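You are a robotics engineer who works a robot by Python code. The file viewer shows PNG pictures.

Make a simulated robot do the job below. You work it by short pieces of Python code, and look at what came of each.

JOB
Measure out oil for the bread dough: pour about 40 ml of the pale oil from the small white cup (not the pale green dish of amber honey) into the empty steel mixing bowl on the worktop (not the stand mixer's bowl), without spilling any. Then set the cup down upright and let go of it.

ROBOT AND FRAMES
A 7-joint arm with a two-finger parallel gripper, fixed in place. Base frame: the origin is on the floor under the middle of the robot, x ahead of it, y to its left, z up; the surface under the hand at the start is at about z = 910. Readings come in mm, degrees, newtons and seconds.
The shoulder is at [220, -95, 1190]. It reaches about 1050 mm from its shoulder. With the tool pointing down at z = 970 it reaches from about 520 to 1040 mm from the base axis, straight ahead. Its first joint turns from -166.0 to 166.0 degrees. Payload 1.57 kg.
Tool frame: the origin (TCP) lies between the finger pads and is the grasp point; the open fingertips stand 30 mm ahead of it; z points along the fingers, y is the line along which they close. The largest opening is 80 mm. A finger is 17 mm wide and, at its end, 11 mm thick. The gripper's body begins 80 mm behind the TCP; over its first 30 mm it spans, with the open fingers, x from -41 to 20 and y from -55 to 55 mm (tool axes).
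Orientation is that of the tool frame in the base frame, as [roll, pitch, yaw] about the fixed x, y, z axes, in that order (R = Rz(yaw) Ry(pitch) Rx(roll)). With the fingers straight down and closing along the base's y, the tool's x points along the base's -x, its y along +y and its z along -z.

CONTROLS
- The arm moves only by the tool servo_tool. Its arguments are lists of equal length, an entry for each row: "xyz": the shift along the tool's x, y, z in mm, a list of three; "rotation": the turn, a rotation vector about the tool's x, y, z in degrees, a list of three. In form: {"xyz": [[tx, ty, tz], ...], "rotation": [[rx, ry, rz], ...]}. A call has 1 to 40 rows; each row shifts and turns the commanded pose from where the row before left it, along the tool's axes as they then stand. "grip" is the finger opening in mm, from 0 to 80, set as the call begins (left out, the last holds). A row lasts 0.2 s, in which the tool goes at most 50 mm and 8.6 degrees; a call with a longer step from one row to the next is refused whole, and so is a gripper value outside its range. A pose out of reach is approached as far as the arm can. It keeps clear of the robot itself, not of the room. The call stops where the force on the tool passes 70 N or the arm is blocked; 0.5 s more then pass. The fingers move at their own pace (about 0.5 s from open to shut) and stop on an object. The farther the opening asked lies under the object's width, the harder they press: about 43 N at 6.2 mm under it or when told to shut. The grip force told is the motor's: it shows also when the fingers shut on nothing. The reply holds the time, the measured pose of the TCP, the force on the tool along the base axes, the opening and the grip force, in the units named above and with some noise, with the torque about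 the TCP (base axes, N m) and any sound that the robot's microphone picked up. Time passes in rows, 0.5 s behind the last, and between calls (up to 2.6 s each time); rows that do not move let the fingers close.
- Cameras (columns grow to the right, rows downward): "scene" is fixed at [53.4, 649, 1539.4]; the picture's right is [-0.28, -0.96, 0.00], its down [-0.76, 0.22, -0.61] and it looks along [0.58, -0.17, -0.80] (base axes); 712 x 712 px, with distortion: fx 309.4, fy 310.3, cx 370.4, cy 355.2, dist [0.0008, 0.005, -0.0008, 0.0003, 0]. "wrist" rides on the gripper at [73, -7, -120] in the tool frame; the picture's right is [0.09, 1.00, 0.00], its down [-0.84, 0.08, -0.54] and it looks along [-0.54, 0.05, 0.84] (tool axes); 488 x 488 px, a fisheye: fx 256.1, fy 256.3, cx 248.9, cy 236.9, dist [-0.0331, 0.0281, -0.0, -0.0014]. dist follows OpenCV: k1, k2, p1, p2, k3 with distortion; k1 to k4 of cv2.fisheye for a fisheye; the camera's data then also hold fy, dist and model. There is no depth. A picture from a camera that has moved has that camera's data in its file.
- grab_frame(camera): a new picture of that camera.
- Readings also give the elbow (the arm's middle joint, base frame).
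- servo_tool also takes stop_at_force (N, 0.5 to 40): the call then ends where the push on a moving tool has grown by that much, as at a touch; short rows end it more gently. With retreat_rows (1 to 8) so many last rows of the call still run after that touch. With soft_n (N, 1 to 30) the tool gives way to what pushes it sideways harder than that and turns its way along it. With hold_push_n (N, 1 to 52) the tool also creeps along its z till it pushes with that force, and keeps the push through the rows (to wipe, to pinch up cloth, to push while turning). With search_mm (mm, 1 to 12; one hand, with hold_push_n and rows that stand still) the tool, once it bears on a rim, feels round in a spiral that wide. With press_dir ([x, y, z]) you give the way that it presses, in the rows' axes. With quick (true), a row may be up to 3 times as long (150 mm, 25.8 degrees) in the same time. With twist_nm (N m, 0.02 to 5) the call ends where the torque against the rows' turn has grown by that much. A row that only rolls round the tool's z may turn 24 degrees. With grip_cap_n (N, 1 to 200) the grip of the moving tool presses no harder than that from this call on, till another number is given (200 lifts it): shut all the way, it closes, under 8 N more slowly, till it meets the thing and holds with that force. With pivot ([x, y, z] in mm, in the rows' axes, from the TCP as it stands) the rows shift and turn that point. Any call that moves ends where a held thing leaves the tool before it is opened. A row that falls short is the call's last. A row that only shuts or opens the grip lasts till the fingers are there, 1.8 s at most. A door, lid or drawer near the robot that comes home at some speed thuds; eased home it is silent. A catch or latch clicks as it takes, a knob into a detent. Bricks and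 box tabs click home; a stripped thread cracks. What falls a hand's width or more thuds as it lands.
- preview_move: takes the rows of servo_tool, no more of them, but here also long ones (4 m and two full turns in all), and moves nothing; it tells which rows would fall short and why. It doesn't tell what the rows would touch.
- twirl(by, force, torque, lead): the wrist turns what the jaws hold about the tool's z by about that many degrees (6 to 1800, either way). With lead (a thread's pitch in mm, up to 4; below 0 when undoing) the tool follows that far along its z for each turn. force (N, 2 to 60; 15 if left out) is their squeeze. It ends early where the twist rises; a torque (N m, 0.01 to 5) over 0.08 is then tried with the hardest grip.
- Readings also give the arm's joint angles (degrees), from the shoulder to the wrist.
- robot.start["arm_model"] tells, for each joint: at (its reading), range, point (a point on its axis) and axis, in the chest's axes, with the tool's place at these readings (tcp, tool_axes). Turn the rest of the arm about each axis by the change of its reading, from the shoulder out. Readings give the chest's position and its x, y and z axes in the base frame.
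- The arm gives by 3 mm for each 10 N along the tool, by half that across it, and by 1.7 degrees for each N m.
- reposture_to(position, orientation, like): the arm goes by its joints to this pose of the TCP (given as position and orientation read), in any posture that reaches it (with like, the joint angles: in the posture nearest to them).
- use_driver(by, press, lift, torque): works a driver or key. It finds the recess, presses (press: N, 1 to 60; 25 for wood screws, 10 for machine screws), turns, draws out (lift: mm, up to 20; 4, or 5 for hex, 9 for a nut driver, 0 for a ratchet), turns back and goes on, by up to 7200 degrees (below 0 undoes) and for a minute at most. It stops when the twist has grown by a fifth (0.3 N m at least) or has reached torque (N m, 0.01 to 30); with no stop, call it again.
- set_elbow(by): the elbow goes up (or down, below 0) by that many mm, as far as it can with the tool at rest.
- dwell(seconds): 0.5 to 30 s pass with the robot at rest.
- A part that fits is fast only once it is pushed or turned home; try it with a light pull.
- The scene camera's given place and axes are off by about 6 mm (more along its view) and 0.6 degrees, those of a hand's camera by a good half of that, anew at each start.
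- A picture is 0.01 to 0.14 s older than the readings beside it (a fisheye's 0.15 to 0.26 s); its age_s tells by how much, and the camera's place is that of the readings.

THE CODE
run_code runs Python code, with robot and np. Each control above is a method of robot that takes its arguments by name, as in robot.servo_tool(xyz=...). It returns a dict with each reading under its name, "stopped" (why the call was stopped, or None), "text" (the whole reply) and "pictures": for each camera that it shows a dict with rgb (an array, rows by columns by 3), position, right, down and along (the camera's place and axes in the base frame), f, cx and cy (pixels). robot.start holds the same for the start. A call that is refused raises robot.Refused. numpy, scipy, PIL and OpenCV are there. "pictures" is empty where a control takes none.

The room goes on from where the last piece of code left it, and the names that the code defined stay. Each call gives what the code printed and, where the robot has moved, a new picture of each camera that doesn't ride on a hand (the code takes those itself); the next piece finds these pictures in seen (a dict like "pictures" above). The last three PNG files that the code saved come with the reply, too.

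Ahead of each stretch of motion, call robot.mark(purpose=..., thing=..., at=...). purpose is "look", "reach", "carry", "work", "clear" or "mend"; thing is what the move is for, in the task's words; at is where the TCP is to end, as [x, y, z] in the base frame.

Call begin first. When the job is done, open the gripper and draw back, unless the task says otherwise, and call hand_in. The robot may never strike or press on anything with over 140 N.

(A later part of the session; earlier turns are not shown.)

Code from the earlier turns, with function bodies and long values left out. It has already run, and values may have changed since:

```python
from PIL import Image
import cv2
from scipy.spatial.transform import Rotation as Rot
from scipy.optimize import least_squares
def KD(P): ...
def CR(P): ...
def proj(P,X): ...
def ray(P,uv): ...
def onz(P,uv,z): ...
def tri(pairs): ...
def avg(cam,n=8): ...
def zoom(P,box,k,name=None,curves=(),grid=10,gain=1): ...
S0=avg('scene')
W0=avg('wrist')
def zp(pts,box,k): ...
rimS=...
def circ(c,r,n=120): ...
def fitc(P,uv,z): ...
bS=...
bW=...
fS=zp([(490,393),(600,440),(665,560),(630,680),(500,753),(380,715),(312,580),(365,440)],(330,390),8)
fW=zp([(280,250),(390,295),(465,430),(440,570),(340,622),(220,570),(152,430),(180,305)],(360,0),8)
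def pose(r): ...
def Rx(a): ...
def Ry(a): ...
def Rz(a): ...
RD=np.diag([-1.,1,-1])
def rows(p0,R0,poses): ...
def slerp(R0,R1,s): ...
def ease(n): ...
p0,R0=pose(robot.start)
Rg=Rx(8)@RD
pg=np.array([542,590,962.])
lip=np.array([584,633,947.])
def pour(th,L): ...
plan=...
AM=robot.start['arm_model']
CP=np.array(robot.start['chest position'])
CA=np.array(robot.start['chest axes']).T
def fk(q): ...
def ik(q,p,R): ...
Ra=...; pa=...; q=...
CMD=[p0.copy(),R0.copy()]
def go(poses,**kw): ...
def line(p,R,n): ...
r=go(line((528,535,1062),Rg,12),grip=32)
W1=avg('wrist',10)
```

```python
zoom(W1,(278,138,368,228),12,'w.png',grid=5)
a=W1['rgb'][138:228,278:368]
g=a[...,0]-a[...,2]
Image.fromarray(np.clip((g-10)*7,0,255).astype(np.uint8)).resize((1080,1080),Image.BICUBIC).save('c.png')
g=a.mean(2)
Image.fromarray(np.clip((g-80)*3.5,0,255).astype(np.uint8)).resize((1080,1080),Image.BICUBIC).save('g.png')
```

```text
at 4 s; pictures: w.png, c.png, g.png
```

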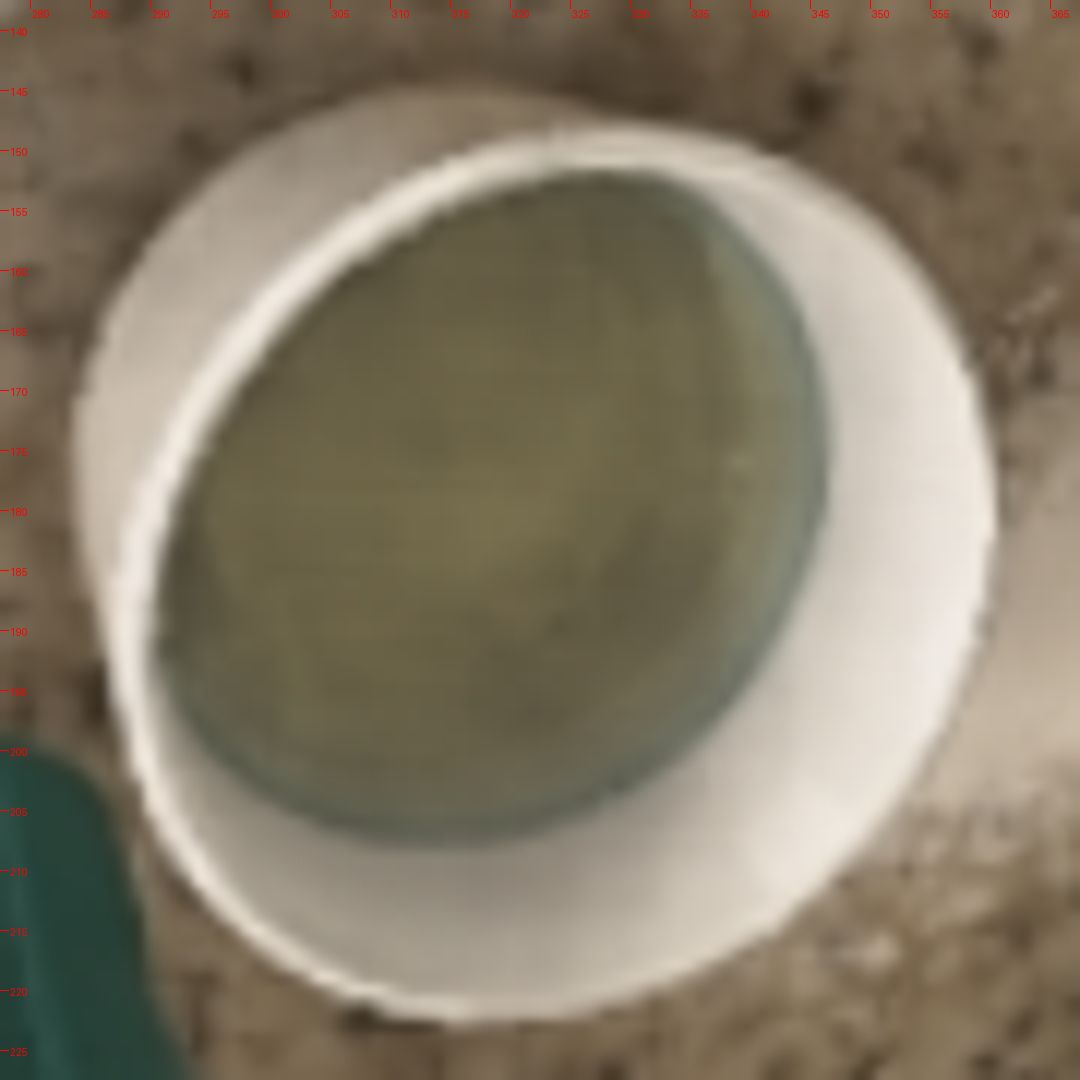

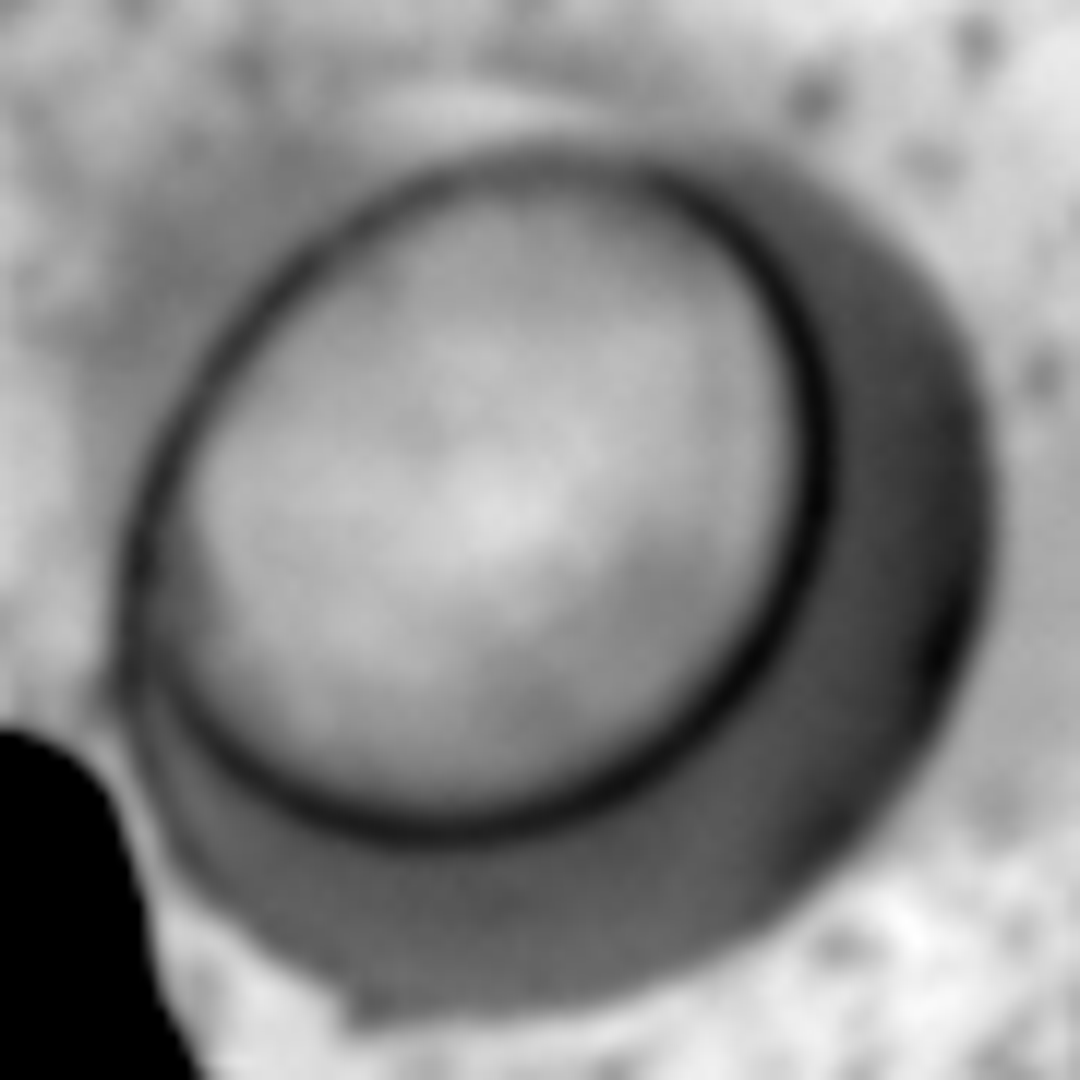

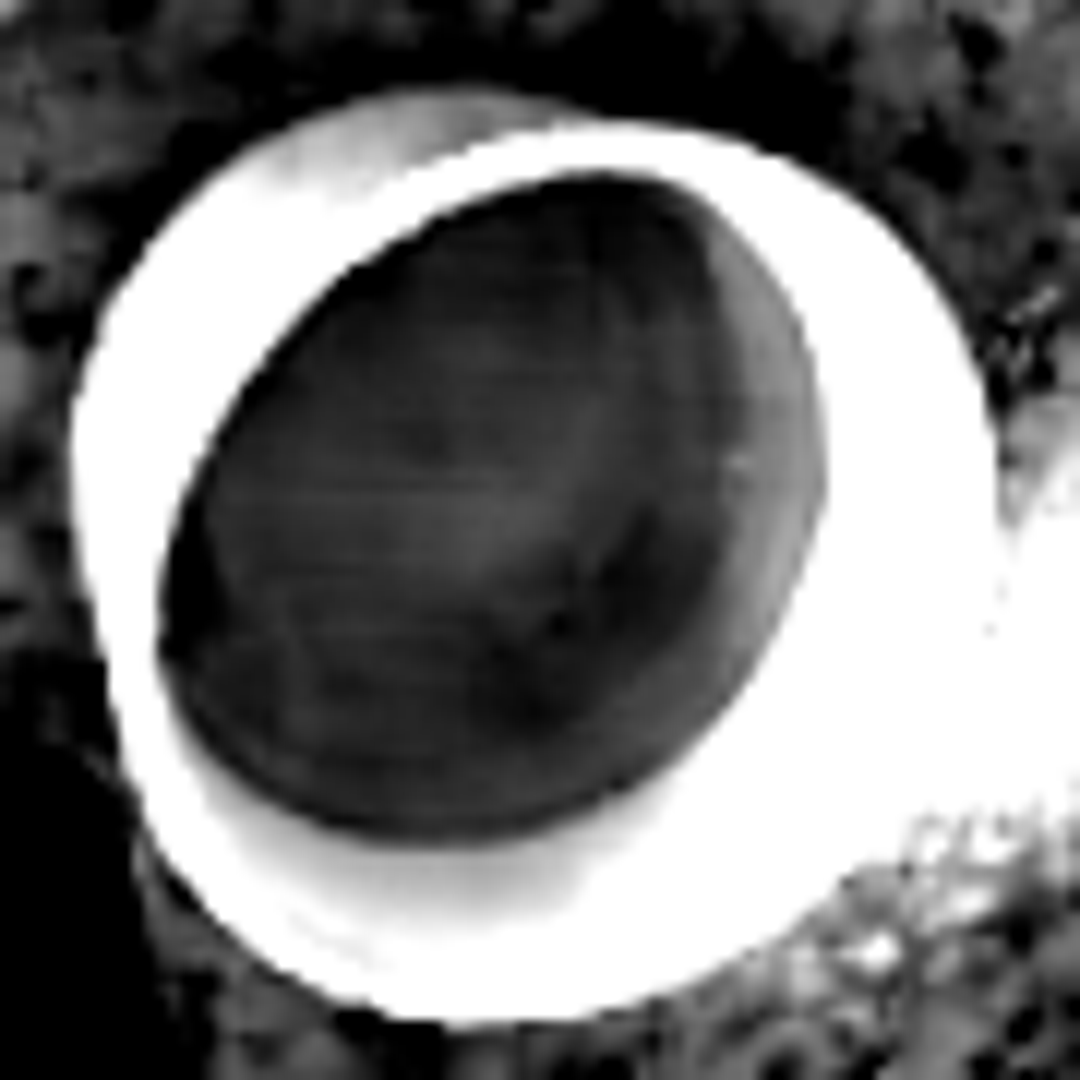

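```python
from scipy.ndimage import map_coordinates, gaussian_filter1d
def arc(c,r,a0,a1,n=60,R=np.eye(3)):
    a=np.radians(np.linspace(a0,a1,n)); return np.array(c,float)+np.c_[r*np.cos(a),r*np.sin(a),np.zeros(n)]@R.T
def edges(P,X,cen,sign,w=2.5,thr=8):
    uv=proj(P,X); t=np.gradient(uv,axis=0); n=np.c_[t[:,1],-t[:,0]]; n/=np.linalg.norm(n,axis=1)[:,None]
    n*=np.sign(((uv-proj(P,cen))*n).sum(1))[:,None]
    g=P['rgb']@[.299,.587,.114]; s=np.arange(-w-1,w+1.001,.05); out=[]
    for p,d in zip(uv,n):
        q=p+s[:,None]*d; v=map_coordinates(g,[q[:,1],q[:,0]],order=1)
        dv=sign*gaussian_filter1d(v,10,order=1)/.05; dv[np.abs(s)>w]=-99; i=np.argmax(dv)
        if dv[i]>thr and abs(s[i])<w-.1: out.append(q[i])
    return np.array(out)
c0=np.array([542,633,947.])
def cupedges(P,c0,ro=42.7,ri=39.3,dzo=-21,roil=36,dzb=-37,rb=37,ho=95,hi=55,hb=50):
    az=np.degrees(np.arctan2(*(c0-P['position'])[[1,0]]))
    E={}
    E['ro']=edges(P,arc(c0,ro,az-100,az+100),c0,-1)
    E['ri']=edges(P,arc(c0,ri,az+180-hi,az+180+hi),c0,+1)
    E['oil']=edges(P,arc(c0+[0,0,dzo],roil,az-ho,az+ho),c0+[0,0,dzo],+1)
    E['bot']=edges(P,arc(c0+[0,0,dzb],rb,az+180-hb,az+180+hb),c0+[0,0,dzb],-1)
    return E
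E0=cupedges(W0,c0);E1=cupedges(W1,c0)
def res(p):
    c=p[:3]; out=[]
    for P,E,wt in ((W0,E0,.5),(W1,E1,1)):
        for k,dz,r in (('ro',0,p[3]),('ri',0,p[4]),('oil',p[5],p[6]),('bot',p[7],p[8])):
            X=onz(P,E[k],c[2]+dz); off=p[9]*np.array([.9,-.44]) if P is W0 else np.zeros(2)
            out.append(wt*(np.hypot(X[:,0]-c[0]-off[0],X[:,1]-c[1]-off[1])-r))
    return np.concatenate(out)
f=least_squares(res,[542,633,947,42.7,39.3,-21,36,-37,37,0],loss='soft_l1',f_scale=.3); print(np.round(f.x,2),np.std(f.fun))
zoom(W1,(278,138,368,228),12,'w.png',grid=5,curves=[(v,'red') for v in E1.values()])
# worktop height by texture
def ortho(P,z,x0,x1,y0,y1,st=1.):
    xs,ys=np.meshgrid(np.arange(x0,x1,st),np.arange(y0,y1,st)); uv=proj(P,np.c_[xs.ravel(),ys.ravel(),np.full(xs.size,z)])
    return map_coordinates(P['rgb'].mean(2),[uv[:,1],uv[:,0]],order=1).reshape(xs.shape)
from scipy.ndimage import gaussian_filter as gf
for box in ((380,480,640,760),(610,700,420,510)):
    sc=[]
    for z in range(898,922):
        a=ortho(W0,z,*box);b=ortho(W1,z,*box); a=gf(a,2)-gf(a,8);b=gf(b,2)-gf(b,8); sc.append((round(np.corrcoef(a.ravel(),b.ravel())[0,1],2),z))
    print(sorted(sc)[-4:])
```

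```text
[543.13 632.31 947.63  43.38  39.91 -22.23  36.9  -38.79  37.25  -1.37] 0.40475759342992274
[(np.float64(0.82), 901), (np.float64(0.85), 900), (np.float64(0.88), 899), (np.float64(0.89), 898)]
[(np.float64(0.08), 901), (np.float64(0.08), 902), (np.float64(0.08), 903), (np.float64(0.09), 900)]
at 4 s; pictures: w.png
```

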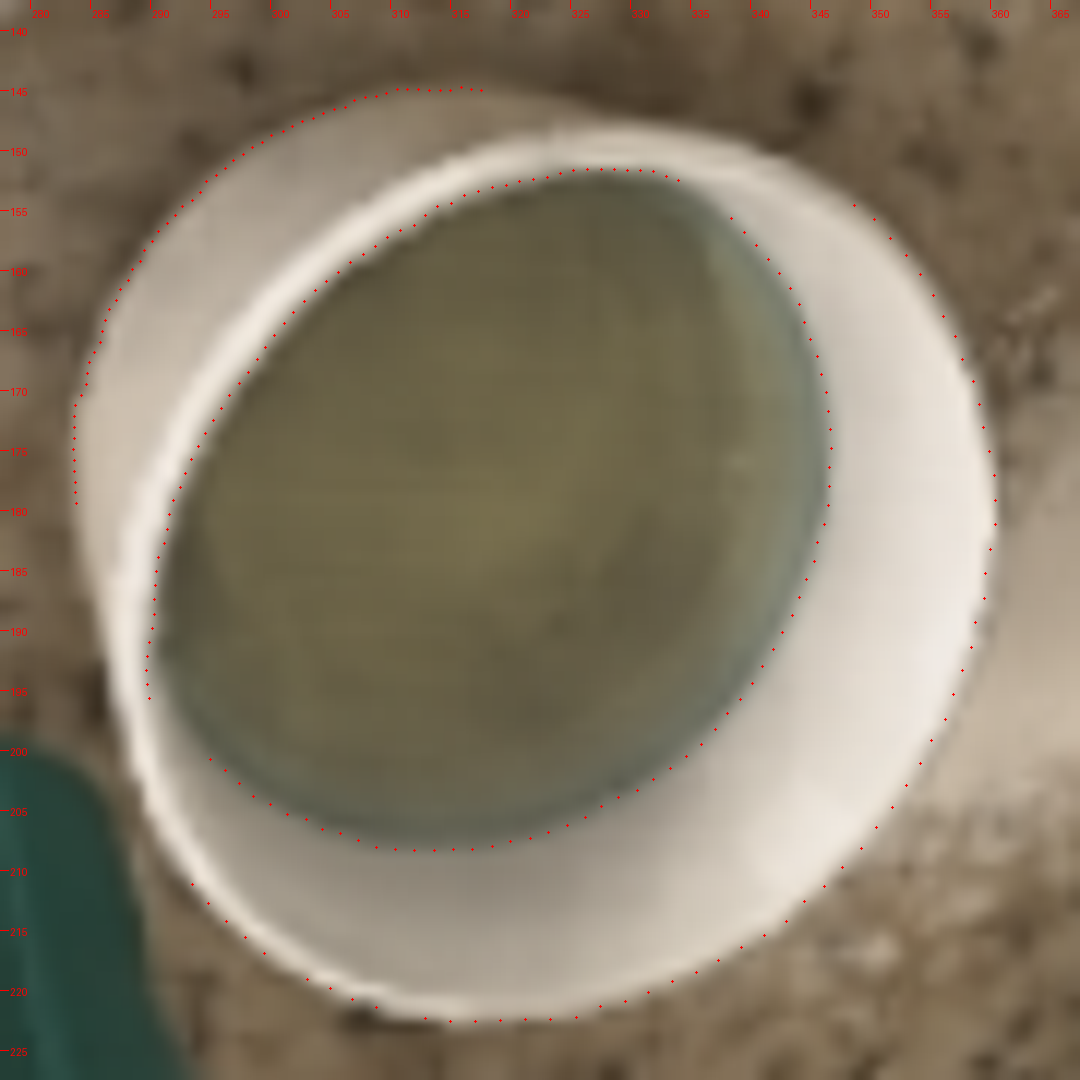

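```python
box=(250,850,250,900)
O=[ortho(P,905,*box) for P in (W0,W1,S0)]
Image.fromarray(np.clip(np.hstack(O)*1.2,0,255).astype(np.uint8)).save('o.png')
def matches(Pa,Pb,z=905,box=box,h=22,sr=16,thr=.72):
    A=ortho(Pa,z,*box);B=ortho(Pb,z,*box); A=(gf(A,1.5)-gf(A,7)).astype(np.float32);B=(gf(B,1.5)-gf(B,7)).astype(np.float32)
    out=[]
    for y in range(h+sr,A.shape[0]-h-sr,20):
        for x in range(h+sr,A.shape[1]-h-sr,20):
            T=A[y-h:y+h+1,x-h:x+h+1]
            if T.std()>9 or T.std()<2 or T.max()>22: continue
            m=cv2.matchTemplate(B[y-h-sr:y+h+sr+1,x-h-sr:x+h+sr+1],T,cv2.TM_CCOEFF_NORMED); j,i=np.unravel_index(m.argmax(),m.shape)
            if m.max()<thr or min(i,j)==0 or max(i,j)==2*sr: continue
            di=.5*(m[j,i-1]-m[j,i+1])/(m[j,i-1]-2*m[j,i]+m[j,i+1]); dj=.5*(m[j-1,i]-m[j+1,i])/(m[j-1,i]-2*m[j,i]+m[j+1,i])
            out.append((box[0]+x,box[2]+y,i+di-sr,j+dj-sr,m.max()))
    out=np.array(out); Xa=np.c_[out[:,:2],np.full(len(out),z)]; Xb=Xa.copy(); Xb[:,:2]+=out[:,2:4]
    return out,proj(Pa,Xa),proj(Pb,Xb)
m01=matches(W1,W0); ms1=matches(W1,S0); ms0=matches(W0,S0)
np.set_printoptions(suppress=True,linewidth=150)
print(len(m01[0]),len(ms1[0]),len(ms0[0])); print(np.round(m01[0][::3],1))
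```

```text
172 163 208
[[448.  288.   -0.9   1.2   1. ]
 [748.  288.   -4.1   0.3   1. ]
 [468.  308.   -1.2   0.9   0.9]
 [708.  308.   -3.7   0.4   0.8]
 [768.  308.   -4.3  -0.1   1. ]
 [608.  328.   -2.9   0.5   0.9]
 [608.  348.   -2.8   0.1   1. ]
 [608.  368.   -2.8  -0.1   1. ]
 [548.  388.   -2.2  -0.4   0.9]
 [608.  388.   -2.8  -0.4   0.9]
 [668.  388.   -3.7  -0.5   0.9]
 [688.  408.   -3.6  -1.    1. ]
 [388.  568.   -0.8  -1.7   0.8]
 [608.  568.   -2.7  -2.1   0.8]
 [388.  608.   -0.7  -2.1   1. ]
 [388.  628.   -0.8  -2.3   1. ]
 [368.  648.   -0.6  -2.5   0.9]
 [428.  648.   -1.2  -2.5   0.9]
 [368.  668.   -0.6  -2.6   0.9]
 [428.  668.   -1.4  -2.8   1. ]
 [648.  668.   -2.9  -2.9   0.9]
 [388.  688.   -0.8  -2.8   0.9]
 [448.  688.   -1.4  -2.9   1. ]
 [668.  688.   -3.1  -3.4   0.9]
 [388.  708.   -1.   -3.2   1. ]
 [448.  708.   -1.5  -3.2   0.9]
 [628.  708.   -2.4  -3.1   0.8]
 [688.  708.   -4.3  -3.1   0.9]
 [368.  728.   -0.9  -3.3   1. ]
 [428.  728.   -1.4  -3.3   0.9]
 [488.  728.   -1.8  -3.3   0.9]
 [688.  728.   -4.8  -3.6   0.9]
 [368.  748.   -0.8  -3.3   1. ]
 [428.  748.   -1.3  -3.5   0.9]
 [488.  748.   -1.8  -3.5   0.9]
 [548.  748.   -2.5  -3.3   0.9]
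 [688.  748.   -4.1  -3.4   1. ]
 [368.  768.   -0.8  -3.6   1. ]
 [428.  768.   -1.3  -3.6   0.9]
 [488.  768.   -1.8  -3.8   1. ]
 [548.  768.   -2.3  -3.9   0.9]
 [328.  788.   -0.3  -3.7   0.9]
 [388.  788.   -1.   -3.8   0.9]
 [448.  788.   -1.5  -3.6   0.9]
 [508.  788.   -2.   -3.9   1. ]
 [728.  788.   -7.6  -1.6   0.8]
 [388.  808.   -0.9  -4.    1. ]
 [448.  808.   -1.3  -4.2   0.8]
 [508.  808.   -2.1  -4.1   1. ]
 [608.  808.   -3.3  -1.7   0.9]
 [748.  808.  -11.1   3.4   0.9]
 [388.  828.   -0.7  -3.9   1. ]
 [468.  828.   -1.1  -4.3   0.8]
 [528.  828.   -2.4  -4.2   1. ]
 [608.  828.   -2.1  -2.4   0.9]
 [408.  848.   -0.6  -4.2   0.8]
 [508.  848.   -2.1  -4.4   1. ]
 [608.  848.   -2.8  -2.    0.9]]
at 4 s; pictures: o.png
```

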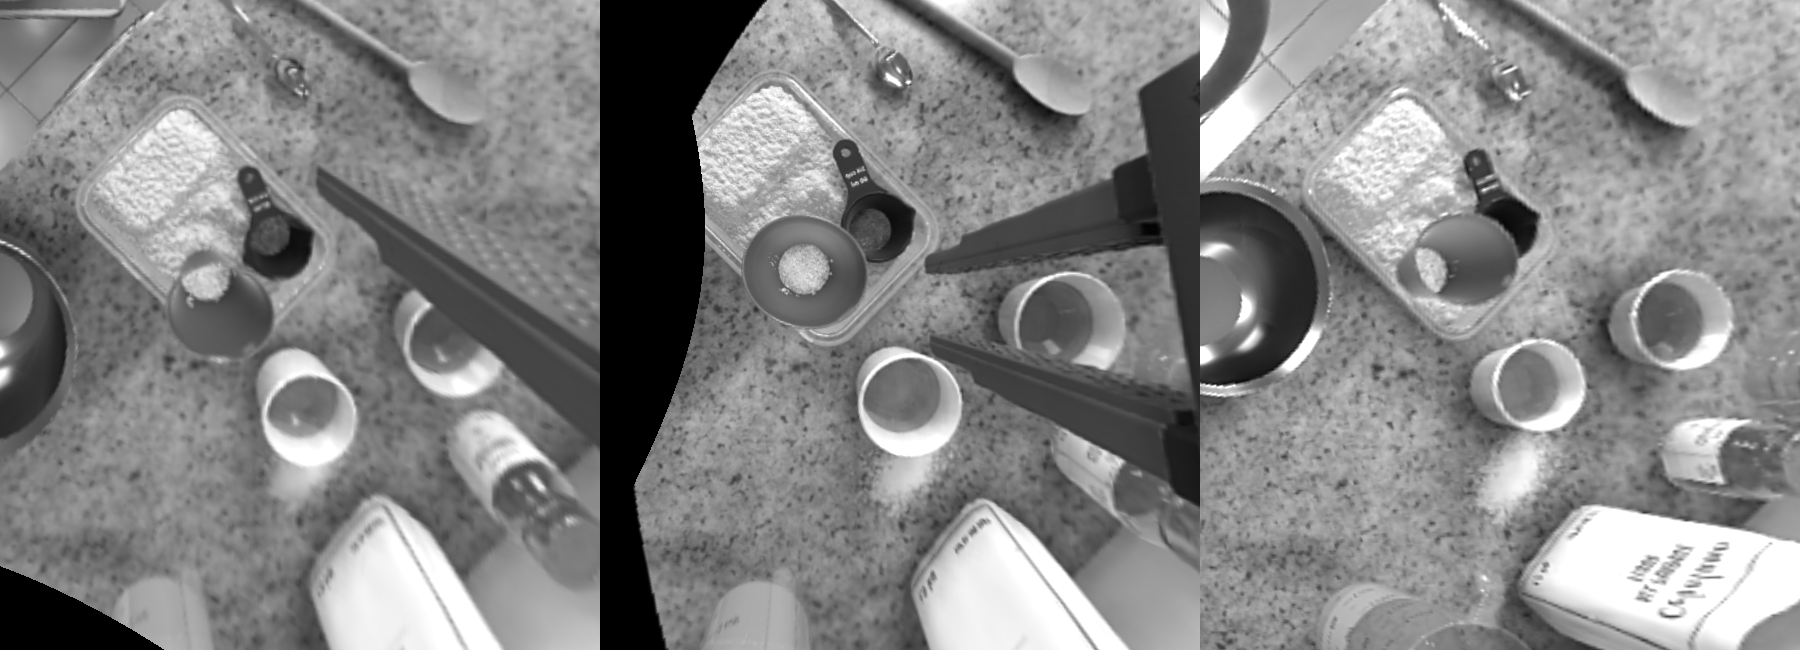

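```python
p1,R1=pose(r)
print(R0.T@(W0['position']-p0),R1.T@(W1['position']-p1)); print(CR(W0)@R0); print(CR(W1)@R1)
TC=(R0.T@(W0['position']-p0)+R1.T@(W1['position']-p1))/2; TR=(CR(W0)@R0+CR(W1)@R1)/2
def toolcam(P,dt=np.zeros(3),dr=np.zeros(3)):
    Q=dict(P); Q['position']=TC+dt; M=TR@Rot.from_rotvec(dr,degrees=True).as_matrix().T; Q['right'],Q['down'],Q['along']=M; return Q
def tipbox(w):
    pts=[]
    for s in (-1,1):
        for t in np.linspace(0,1,12):
            pts+= [(8.5,s*(w/2+11*t),30),(-8.5+17*t,s*w/2,30),(8.5,s*w/2,30-30*t),(-8.5,s*w/2,30-30*t),(8.5,s*(w/2+11),30-10*t)]
    return np.array(pts)
a=zoom(W0,(150,175,340,245),7,None,[(proj(toolcam(W0),tipbox(80)),'red')],gain=1.4)
b=zoom(W1,(150,175,340,245),7,None,[(proj(toolcam(W1),tipbox(31.5)),'red')],gain=1.4)
Image.fromarray(np.vstack([np.array(a),np.array(b)])).save('f.png')
```

```text
[  75.91002224   -9.59007845 -120.2846163 ] [  73.44792468   -9.25103997 -121.30622663]
[[ 0.0934009   0.99569925  0.00130084]
 [-0.83635433  0.07914683 -0.54242323]
 [-0.54016683  0.04963392  0.84004642]]
[[ 0.09148919  0.9958643   0.00140743]
 [-0.83585512  0.07762794 -0.54343462]
 [-0.54127867  0.04856302  0.83950395]]
at 4 s; pictures: f.png
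```

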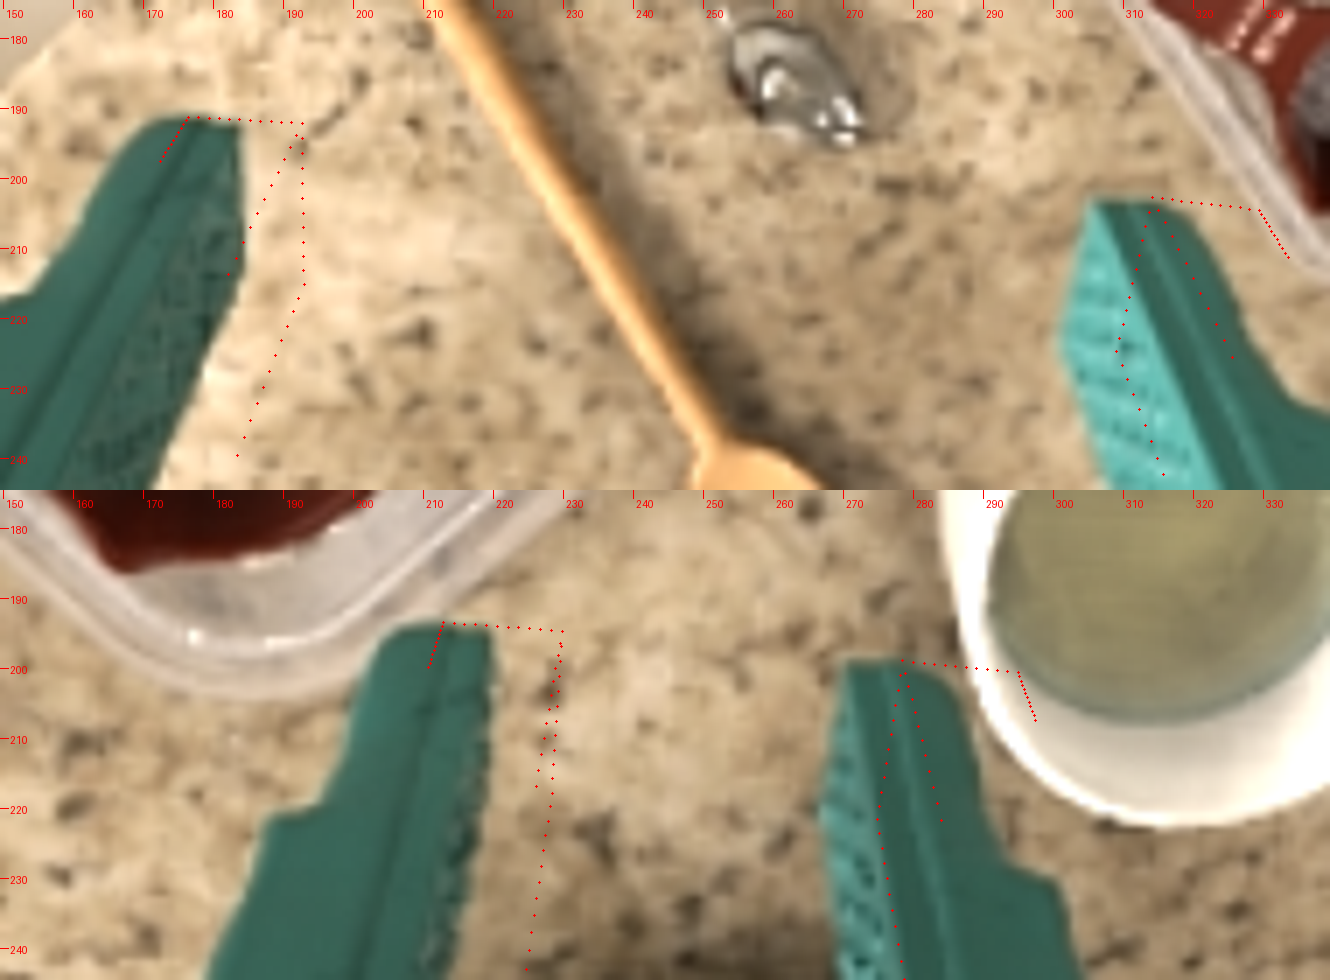

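```python
def adj(P,dt,dr):
    Q=dict(P); Q['position']=P['position']+dt; Q['right'],Q['down'],Q['along']=CR(P)@Rot.from_rotvec(dr,degrees=True).as_matrix().T; return Q
def wadj(P,dt,dr,e=np.zeros(6)):
    R=CR(P).T@TR; return adj(P,R@dt+e[:3],R@dr+e[3:])
tipX=np.array([(8.5,-40,30),(8.5,40,30),(-8.5,-40,30),(-8.5,40,30),(8.5,-15.9,30),(8.5,15.9,30),(-8.5,15.9,30)])
tipU=np.array([(184,192),(305.3,203),(184.6,214),(300.4,225.5),(220.2,194.6),(269.8,198.8),(266.3,221.5)])
def ba(p,views,M):
    dt,dr,st,sr,z=p[:3],p[3:6],p[6:9],p[9:12],p[12]; e=p[13:].reshape(-1,6)
    C=[wadj(P,dt,dr,e[i]) for i,P in enumerate(views)]+[adj(S0,st,sr)]
    out=[dt/3,dr/.35,st/6,sr/.6,[(z-910)/6],(e/[.8,.8,.8,.1,.1,.1]).ravel(),((proj(toolcam(W0,dt,dr),tipX)-tipU)/.7).ravel()]
    for i,j,m in M:
        k=m[0][:,4]>.85
        d=(onz(C[i],m[1][k],z)-onz(C[j],m[2][k],z))[:,:2].ravel()/.4
        out.append(.4*np.sign(d)*np.sqrt(np.log1p(d*d)))
    return np.concatenate(out)
M=[(1,0,m01),(1,-1,ms1),(0,-1,ms0)]
x0=np.zeros(25);x0[12]=902;x0[1]=5
fb=least_squares(ba,x0,args=([W0,W1],M)); print(np.round(fb.x,2),fb.cost); print(np.round(np.sqrt(np.diag(np.linalg.inv(fb.jac.T@fb.jac))),2))
x=fb.x; W0c=wadj(W0,x[:3],x[3:6],x[13:19]);W1c=wadj(W1,x[:3],x[3:6],x[19:25]);S0c=adj(S0,x[6:9],x[9:12])
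def cres(p,V):
    c=p[:3]; out=[]
    for P,E,wt in V:
        for k,dz,r in (('ro',0,p[3]),('ri',0,p[4]),('oil',p[5],p[6]),('bot',p[7],p[8])):
            if k not in E or len(E[k])==0: continue
            X=onz(P,E[k],c[2]+dz); out.append(wt*(np.hypot(X[:,0]-c[0],X[:,1]-c[1])-r))
    return np.concatenate(out)
f=least_squares(cres,[542,633,947,42.7,39.3,-21,36,-37,37],args=([(W0c,E0,.5),(W1c,E1,1)],),loss='soft_l1',f_scale=.3); print(np.round(f.x,2),np.std(f.fun))
print(fitc(S0c,rimS,f.x[2]))
for z in (965,970,975,980): print(z,fitc(S0c,bS,z),fitc(W0c,bW,z))
for z in (900,905): print('floor',z,fitc(S0c,fS,z),fitc(W0c,fW,z))
print('blue',tri([(S0c,(373,355.5)),(W0c,(383,167.5)),(W1c,(224.5,90))]))
```

```text
[  1.32   5.3    0.09  -0.07  -0.28  -0.32  -2.96   0.08  -0.38  -0.05   0.17  -0.4  908.28   0.58   0.67   0.92  -0.    -0.09  -0.05  -0.53  -0.67
  -0.88   0.01   0.05   0.04] 22.380843697912848
[0.48 0.38 0.8  0.09 0.09 0.17 1.7  1.86 1.68 0.07 0.06 0.18 1.65 0.69 0.72 0.68 0.07 0.07 0.07 0.69 0.72 0.67 0.07 0.07 0.07]
[537.62 631.87 959.    41.56  38.27 -20.54  34.98 -39.03  34.82] 0.2708933312070224
(array([536.7, 631.9,  42.1]), np.float64(0.29))
965 (array([245.9, 545.6,  99. ]), np.float64(0.41)) (array([233.8, 561.7, 101.5]), np.float64(1.35))
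970 (array([244.2, 546.5,  98.1]), np.float64(0.4)) (array([235.5, 558.2, 100.2]), np.float64(1.33))
975 (array([242.5, 547.4,  97.3]), np.float64(0.4)) (array([237.3, 554.7,  98.9]), np.float64(1.31))
980 (array([240.8, 548.3,  96.4]), np.float64(0.4)) (array([239. , 551.2,  97.6]), np.float64(1.29))
floor 900 (array([241.9, 548.1,  45.8]), np.float64(0.48)) (array([236.5, 554.9,  45.8]), np.float64(0.48))
floor 905 (array([240.4, 548.9,  45.4]), np.float64(0.48)) (array([237.9, 551.9,  45.3]), np.float64(0.47))
blue (array([452.55177548, 522.70111326, 980.104503  ]), [array([-0.1,  0. ]), array([-0.1,  0.3]), array([-0.2, -0.7])])
at 4 s; pictures: none, as the robot has not moved
```

```python
robot.mark(purpose='reach',thing='small white cup',at=[538,590,973])
r=go(line((538.5,584.5,1012),Rg,6))
p2,R2=pose(r)
W2=avg('wrist',10); W2c=wadj(W2,x[:3],x[3:6])
print(R2.T@(W2['position']-p2))
zoom(W2,(200,125,360,265),7,'w.png',curves=[(proj(W2c,circ(f.x[:3],f.x[3])),'red')])
```

```text
time: 5.1
position: [537.1, 584.7, 1009.8]
orientation: [172.3, 0.1, 179.9]
wrist_force: [0.0, -0.3, 0.1]
wrist_torque: [0.04, -0.01, -0.01]
grip_width: 31.4
grip_force: 0.0
joint angles: [-62.6, 54.3, 2.6, 68.7, -14.2, 58.5, 47.5]
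elbow: [391.1, 240.3, 1414.2]
joints allow a turn about the tool's z of: [180.0, -240.0]
chest position: [221.8, 0.3, 1189.1]
chest axes: [[1.0, 0.0, -0.0009], [0.0, 1.0, -0.0009], [0.0009, 0.0009, 1.0]]
err [-1.4  0.2 -2.2] [-0.3 -0.1 -0.1]
[  73.34530699   -7.79915803 -123.89027031]
at 5 s; pictures: scene, w.png
```

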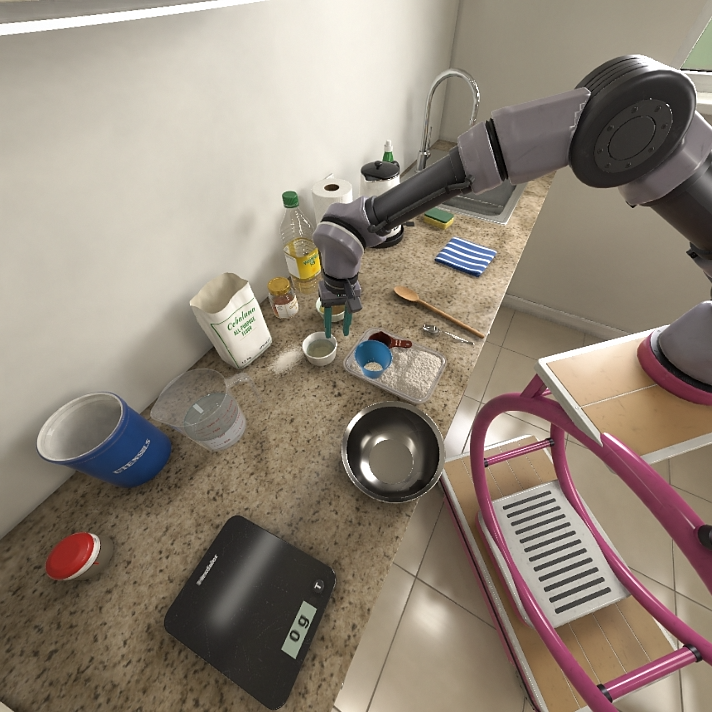

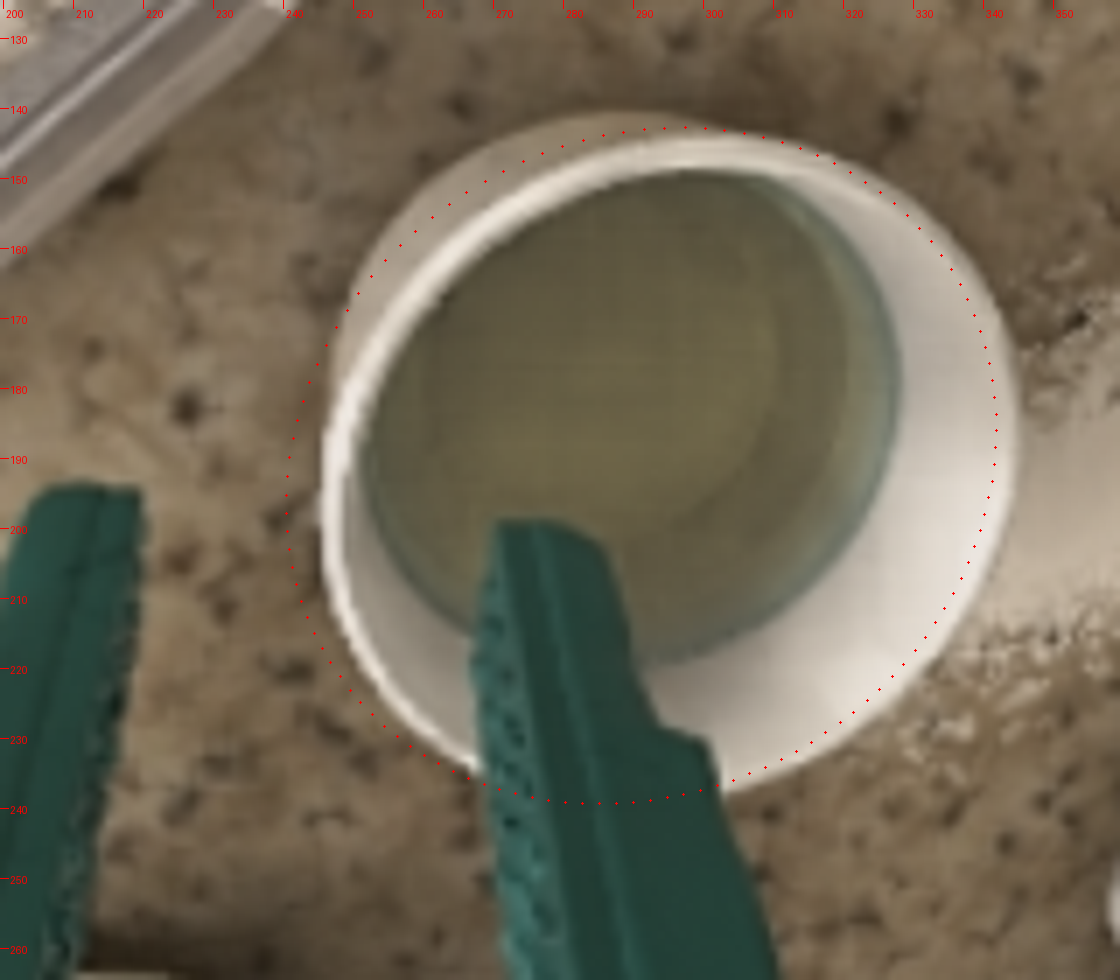

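```python
T0=np.array([73,-7,-120.])
qs=[robot.start['joint angles'],[-61.0, 44.3, 3.1, 80.6, -13.3, 56.2, 47.2],r['joint angles']]
for P,p,R,q in zip((W0,W1,W2),(p0,p1,p2),(R0,R1,R2),qs):
    Rc=CR(P).T@TR
    print('read',p,'cam',np.round(P['position']-Rc@T0,1),'fk',np.round(fk(q)[0],1),np.round(Rot.from_matrix(Rc).as_euler('xyz',degrees=True),2),np.round(Rot.from_matrix(fk(q)[1]).as_euler('xyz',degrees=True),2))
print([robot.grab_frame(camera='wrist')['pictures']['wrist']['position'] for i in range(3)])
def fuse(P,p,pc):
    Q=dict(P);Rc=CR(P).T@TR; Q['position']=(P['position']-Rc@np.array([74.2,-8.9,-121.8])+p+pc)/3+Rc@TC; return Q
V=[fuse(W0,p0,p0),fuse(W1,p1,np.array([528,535,1062.])),fuse(W2,p2,CMD[0])]
m21=matches(W2,W1); m20=matches(W2,W0); ms2=matches(W2,S0)
M=[(1,0,m01),(1,-1,ms1),(0,-1,ms0),(2,1,m21),(2,0,m20),(2,-1,ms2)]
fb=least_squares(ba,np.r_[x[:13],np.zeros(18)],args=(V,M)); print(np.round(fb.x,2),fb.cost); print(np.round(np.sqrt(np.diag(np.linalg.inv(fb.jac.T@fb.jac))),2)[:13])
x=fb.x; Vc=[wadj(P,x[:3],x[3:6],x[13+6*i:19+6*i]) for i,P in enumerate(V)];S0c=adj(S0,x[6:9],x[9:12])
f=least_squares(cres,f.x,args=([(Vc[0],E0,.5),(Vc[1],E1,1)],),loss='soft_l1',f_scale=.3); print(np.round(f.x,2),np.std(f.fun))
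def nofinger(P,uv):
    im=P['rgb']; m=((im[...,1]-im[...,0])>14).astype(np.uint8); m=cv2.dilate(m,np.ones((9,9),np.uint8))
    return uv[m[np.round(uv[:,1]).astype(int),np.round(uv[:,0]).astype(int)]==0] if len(uv) else uv
E2={k:nofinger(W2,v) for k,v in cupedges(Vc[2],f.x[:3],*f.x[3:],ho=105,hi=50,hb=40).items()}
f=least_squares(cres,f.x,args=([(Vc[0],E0,.5),(Vc[1],E1,1),(Vc[2],E2,1.3)],),loss='soft_l1',f_scale=.3); print(np.round(f.x,2),np.std(f.fun))
print(fitc(S0c,rimS,f.x[2]))
zoom(W2,(235,130,355,250),9,'w.png',curves=[(v,'red') for v in E2.values()]+[(proj(Vc[2],circ(f.x[:3],f.x[3])),'blue')])
g=W2['rgb'][130:250,235:355].mean(2)
Image.fromarray(np.clip((gf(g,.7)-78)*9,0,255).astype(np.uint8)).resize((1080,1080),Image.BICUBIC).save('g.png')
```

```text
read [ 444.2  293.2 1233.5] cam [ 441.2  290.7 1233.7] fk [ 443.2  294.4 1233.1] [ 179.9    -0.13 -179.95] [-179.99    0.05 -179.92]
read [ 526.7  534.7 1062. ] cam [ 526.3  532.2 1063. ] fk [ 526.4  534.8 1063. ] [172.2    0.13 179.84] [172.21   0.12 179.93]
read [ 537.1  584.7 1009.8] cam [ 536.6  583.4 1013.5] fk [ 537.2  585.1 1012.1] [172.25   0.01 179.86] [ 172.32    0.15 -180.  ]
[array([ 463.5,  560.5, 1131.4]), array([ 463.5,  560.5, 1131.4]), array([ 463.5,  560.5, 1131.4])]
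[  1.28   5.23   0.09  -0.04  -0.27  -0.42  -5.09   1.31   0.43  -0.07   0.19  -0.31 905.5    0.19   0.49   0.73   0.01  -0.07  -0.04   0.25   0.39
  -1.39   0.03   0.06   0.04  -0.35  -0.91   0.73  -0.04  -0.03   0.01] 34.60608329646374
[0.46 0.34 0.8  0.07 0.07 0.16 1.4  1.6  1.49 0.06 0.06 0.16 1.32]
[538.08 633.6  956.55  41.78  38.47 -20.67  35.18 -39.24  35.02] 0.27381860912750866
[538.19 633.93 956.    41.87  38.5  -20.57  35.21 -38.49  35.44] 0.3126213376354208
(array([537.6, 633.7,  42.3]), np.float64(0.3))
at 5 s; pictures: w.png, g.png
```

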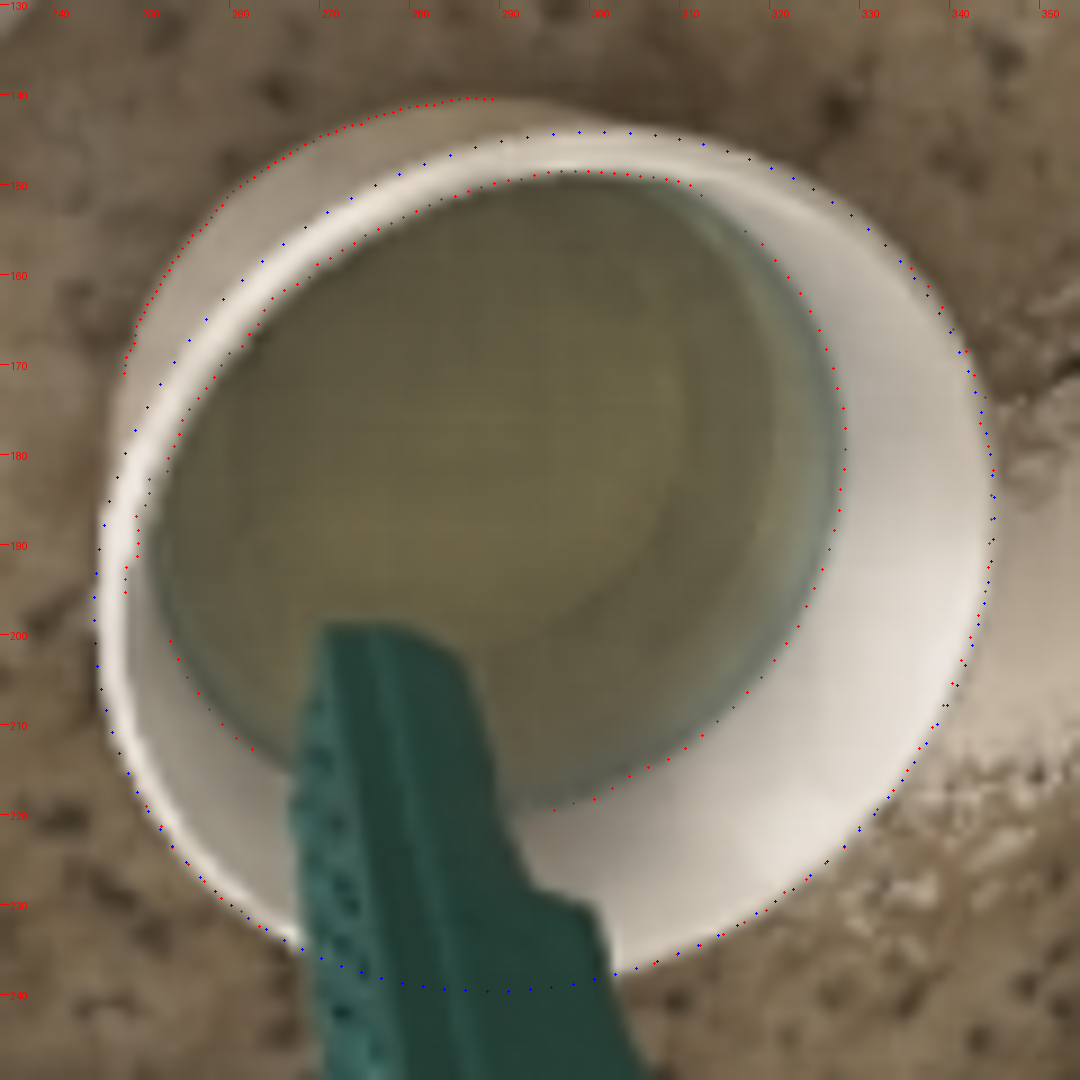

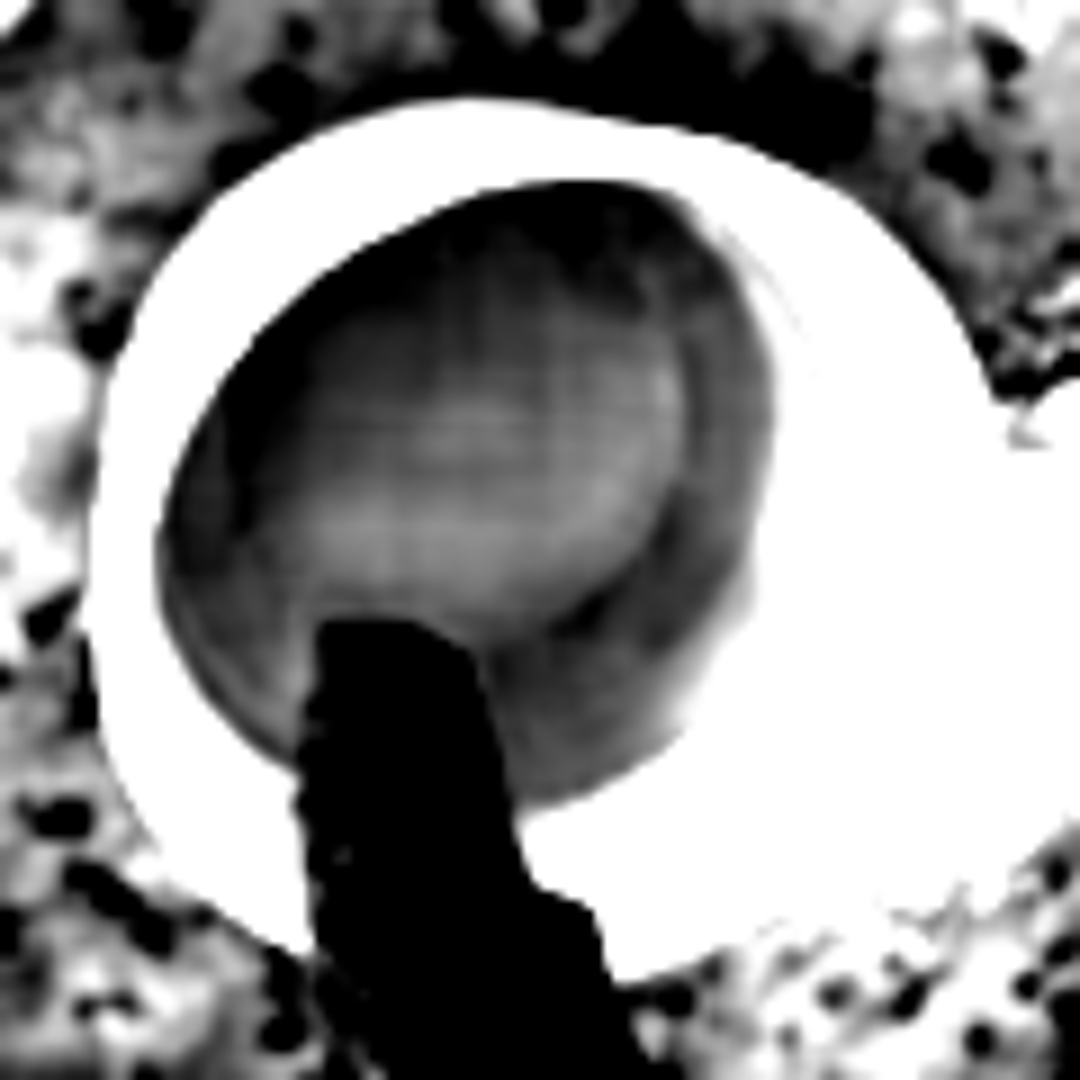

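```python
CUP=f.x.copy()
fl=zp([(650,280),(680,350),(690,420),(675,500),(630,565),(570,610),(500,640)],(235,130),9)
for z in (908,911,914,917,920):
    X=onz(Vc[2],fl,z); print(z,np.round(np.hypot(*(X-CUP[:3])[:,:2].T),1))
Rc=CR(W2).T@TR; tcp2=Vc[2]['position']-Rc@(TC+x[:3]); OFF=CMD[0]-tcp2; print(tcp2,OFF)
Rg=Rx(9)@RD
pg=np.array([CUP[0],591.8,971.1])+OFF
robot.mark(purpose='reach',thing='small white cup',at=pg.tolist())
r=go(line(pg,Rg,6))
p3,R3=pose(r); W3=avg('wrist',10)
V3=wadj(fuse(W3,p3,CMD[0]),x[:3],x[3:6])
zoom(W3,(190,135,370,295),6,'w.png',curves=[(proj(V3,circ(CUP[:3],CUP[3])),'red')])
```

```text
908 [27.1 28.  29.3 30.7 30.7 30.1 29.5]
911 [26.7 27.1 28.  29.1 29.  28.3 27.8]
914 [26.3 26.2 26.8 27.5 27.2 26.5 26.1]
917 [26.  25.4 25.6 26.  25.4 24.7 24.4]
920 [25.8 24.7 24.5 24.5 23.7 22.9 22.7]
[ 537.44227321  584.01635146 1011.97205637] [1.05772679 0.48364854 0.02794363]
time: 6.7
position: [538.7, 590.6, 969.3]
orientation: [171.4, 0.3, -180.0]
wrist_force: [0.0, -0.5, 0.3]
wrist_torque: [0.0, -0.01, 0.0]
grip_width: 31.4
grip_force: 0.1
joint angles: [-62.6, 57.8, 2.9, 68.3, -12.8, 53.8, 48.8]
elbow: [398.2, 250.5, 1388.4]
joints allow a turn about the tool's z of: [170.0, -240.0]
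chest position: [221.8, 0.3, 1189.1]
chest axes: [[1.0, 0.0, -0.0009], [0.0, 1.0, -0.0009], [0.0009, 0.0009, 1.0]]
err [-0.5 -1.7 -1.8] [-0.4 -0.3 -0. ]
at 7 s; pictures: scene, w.png
```

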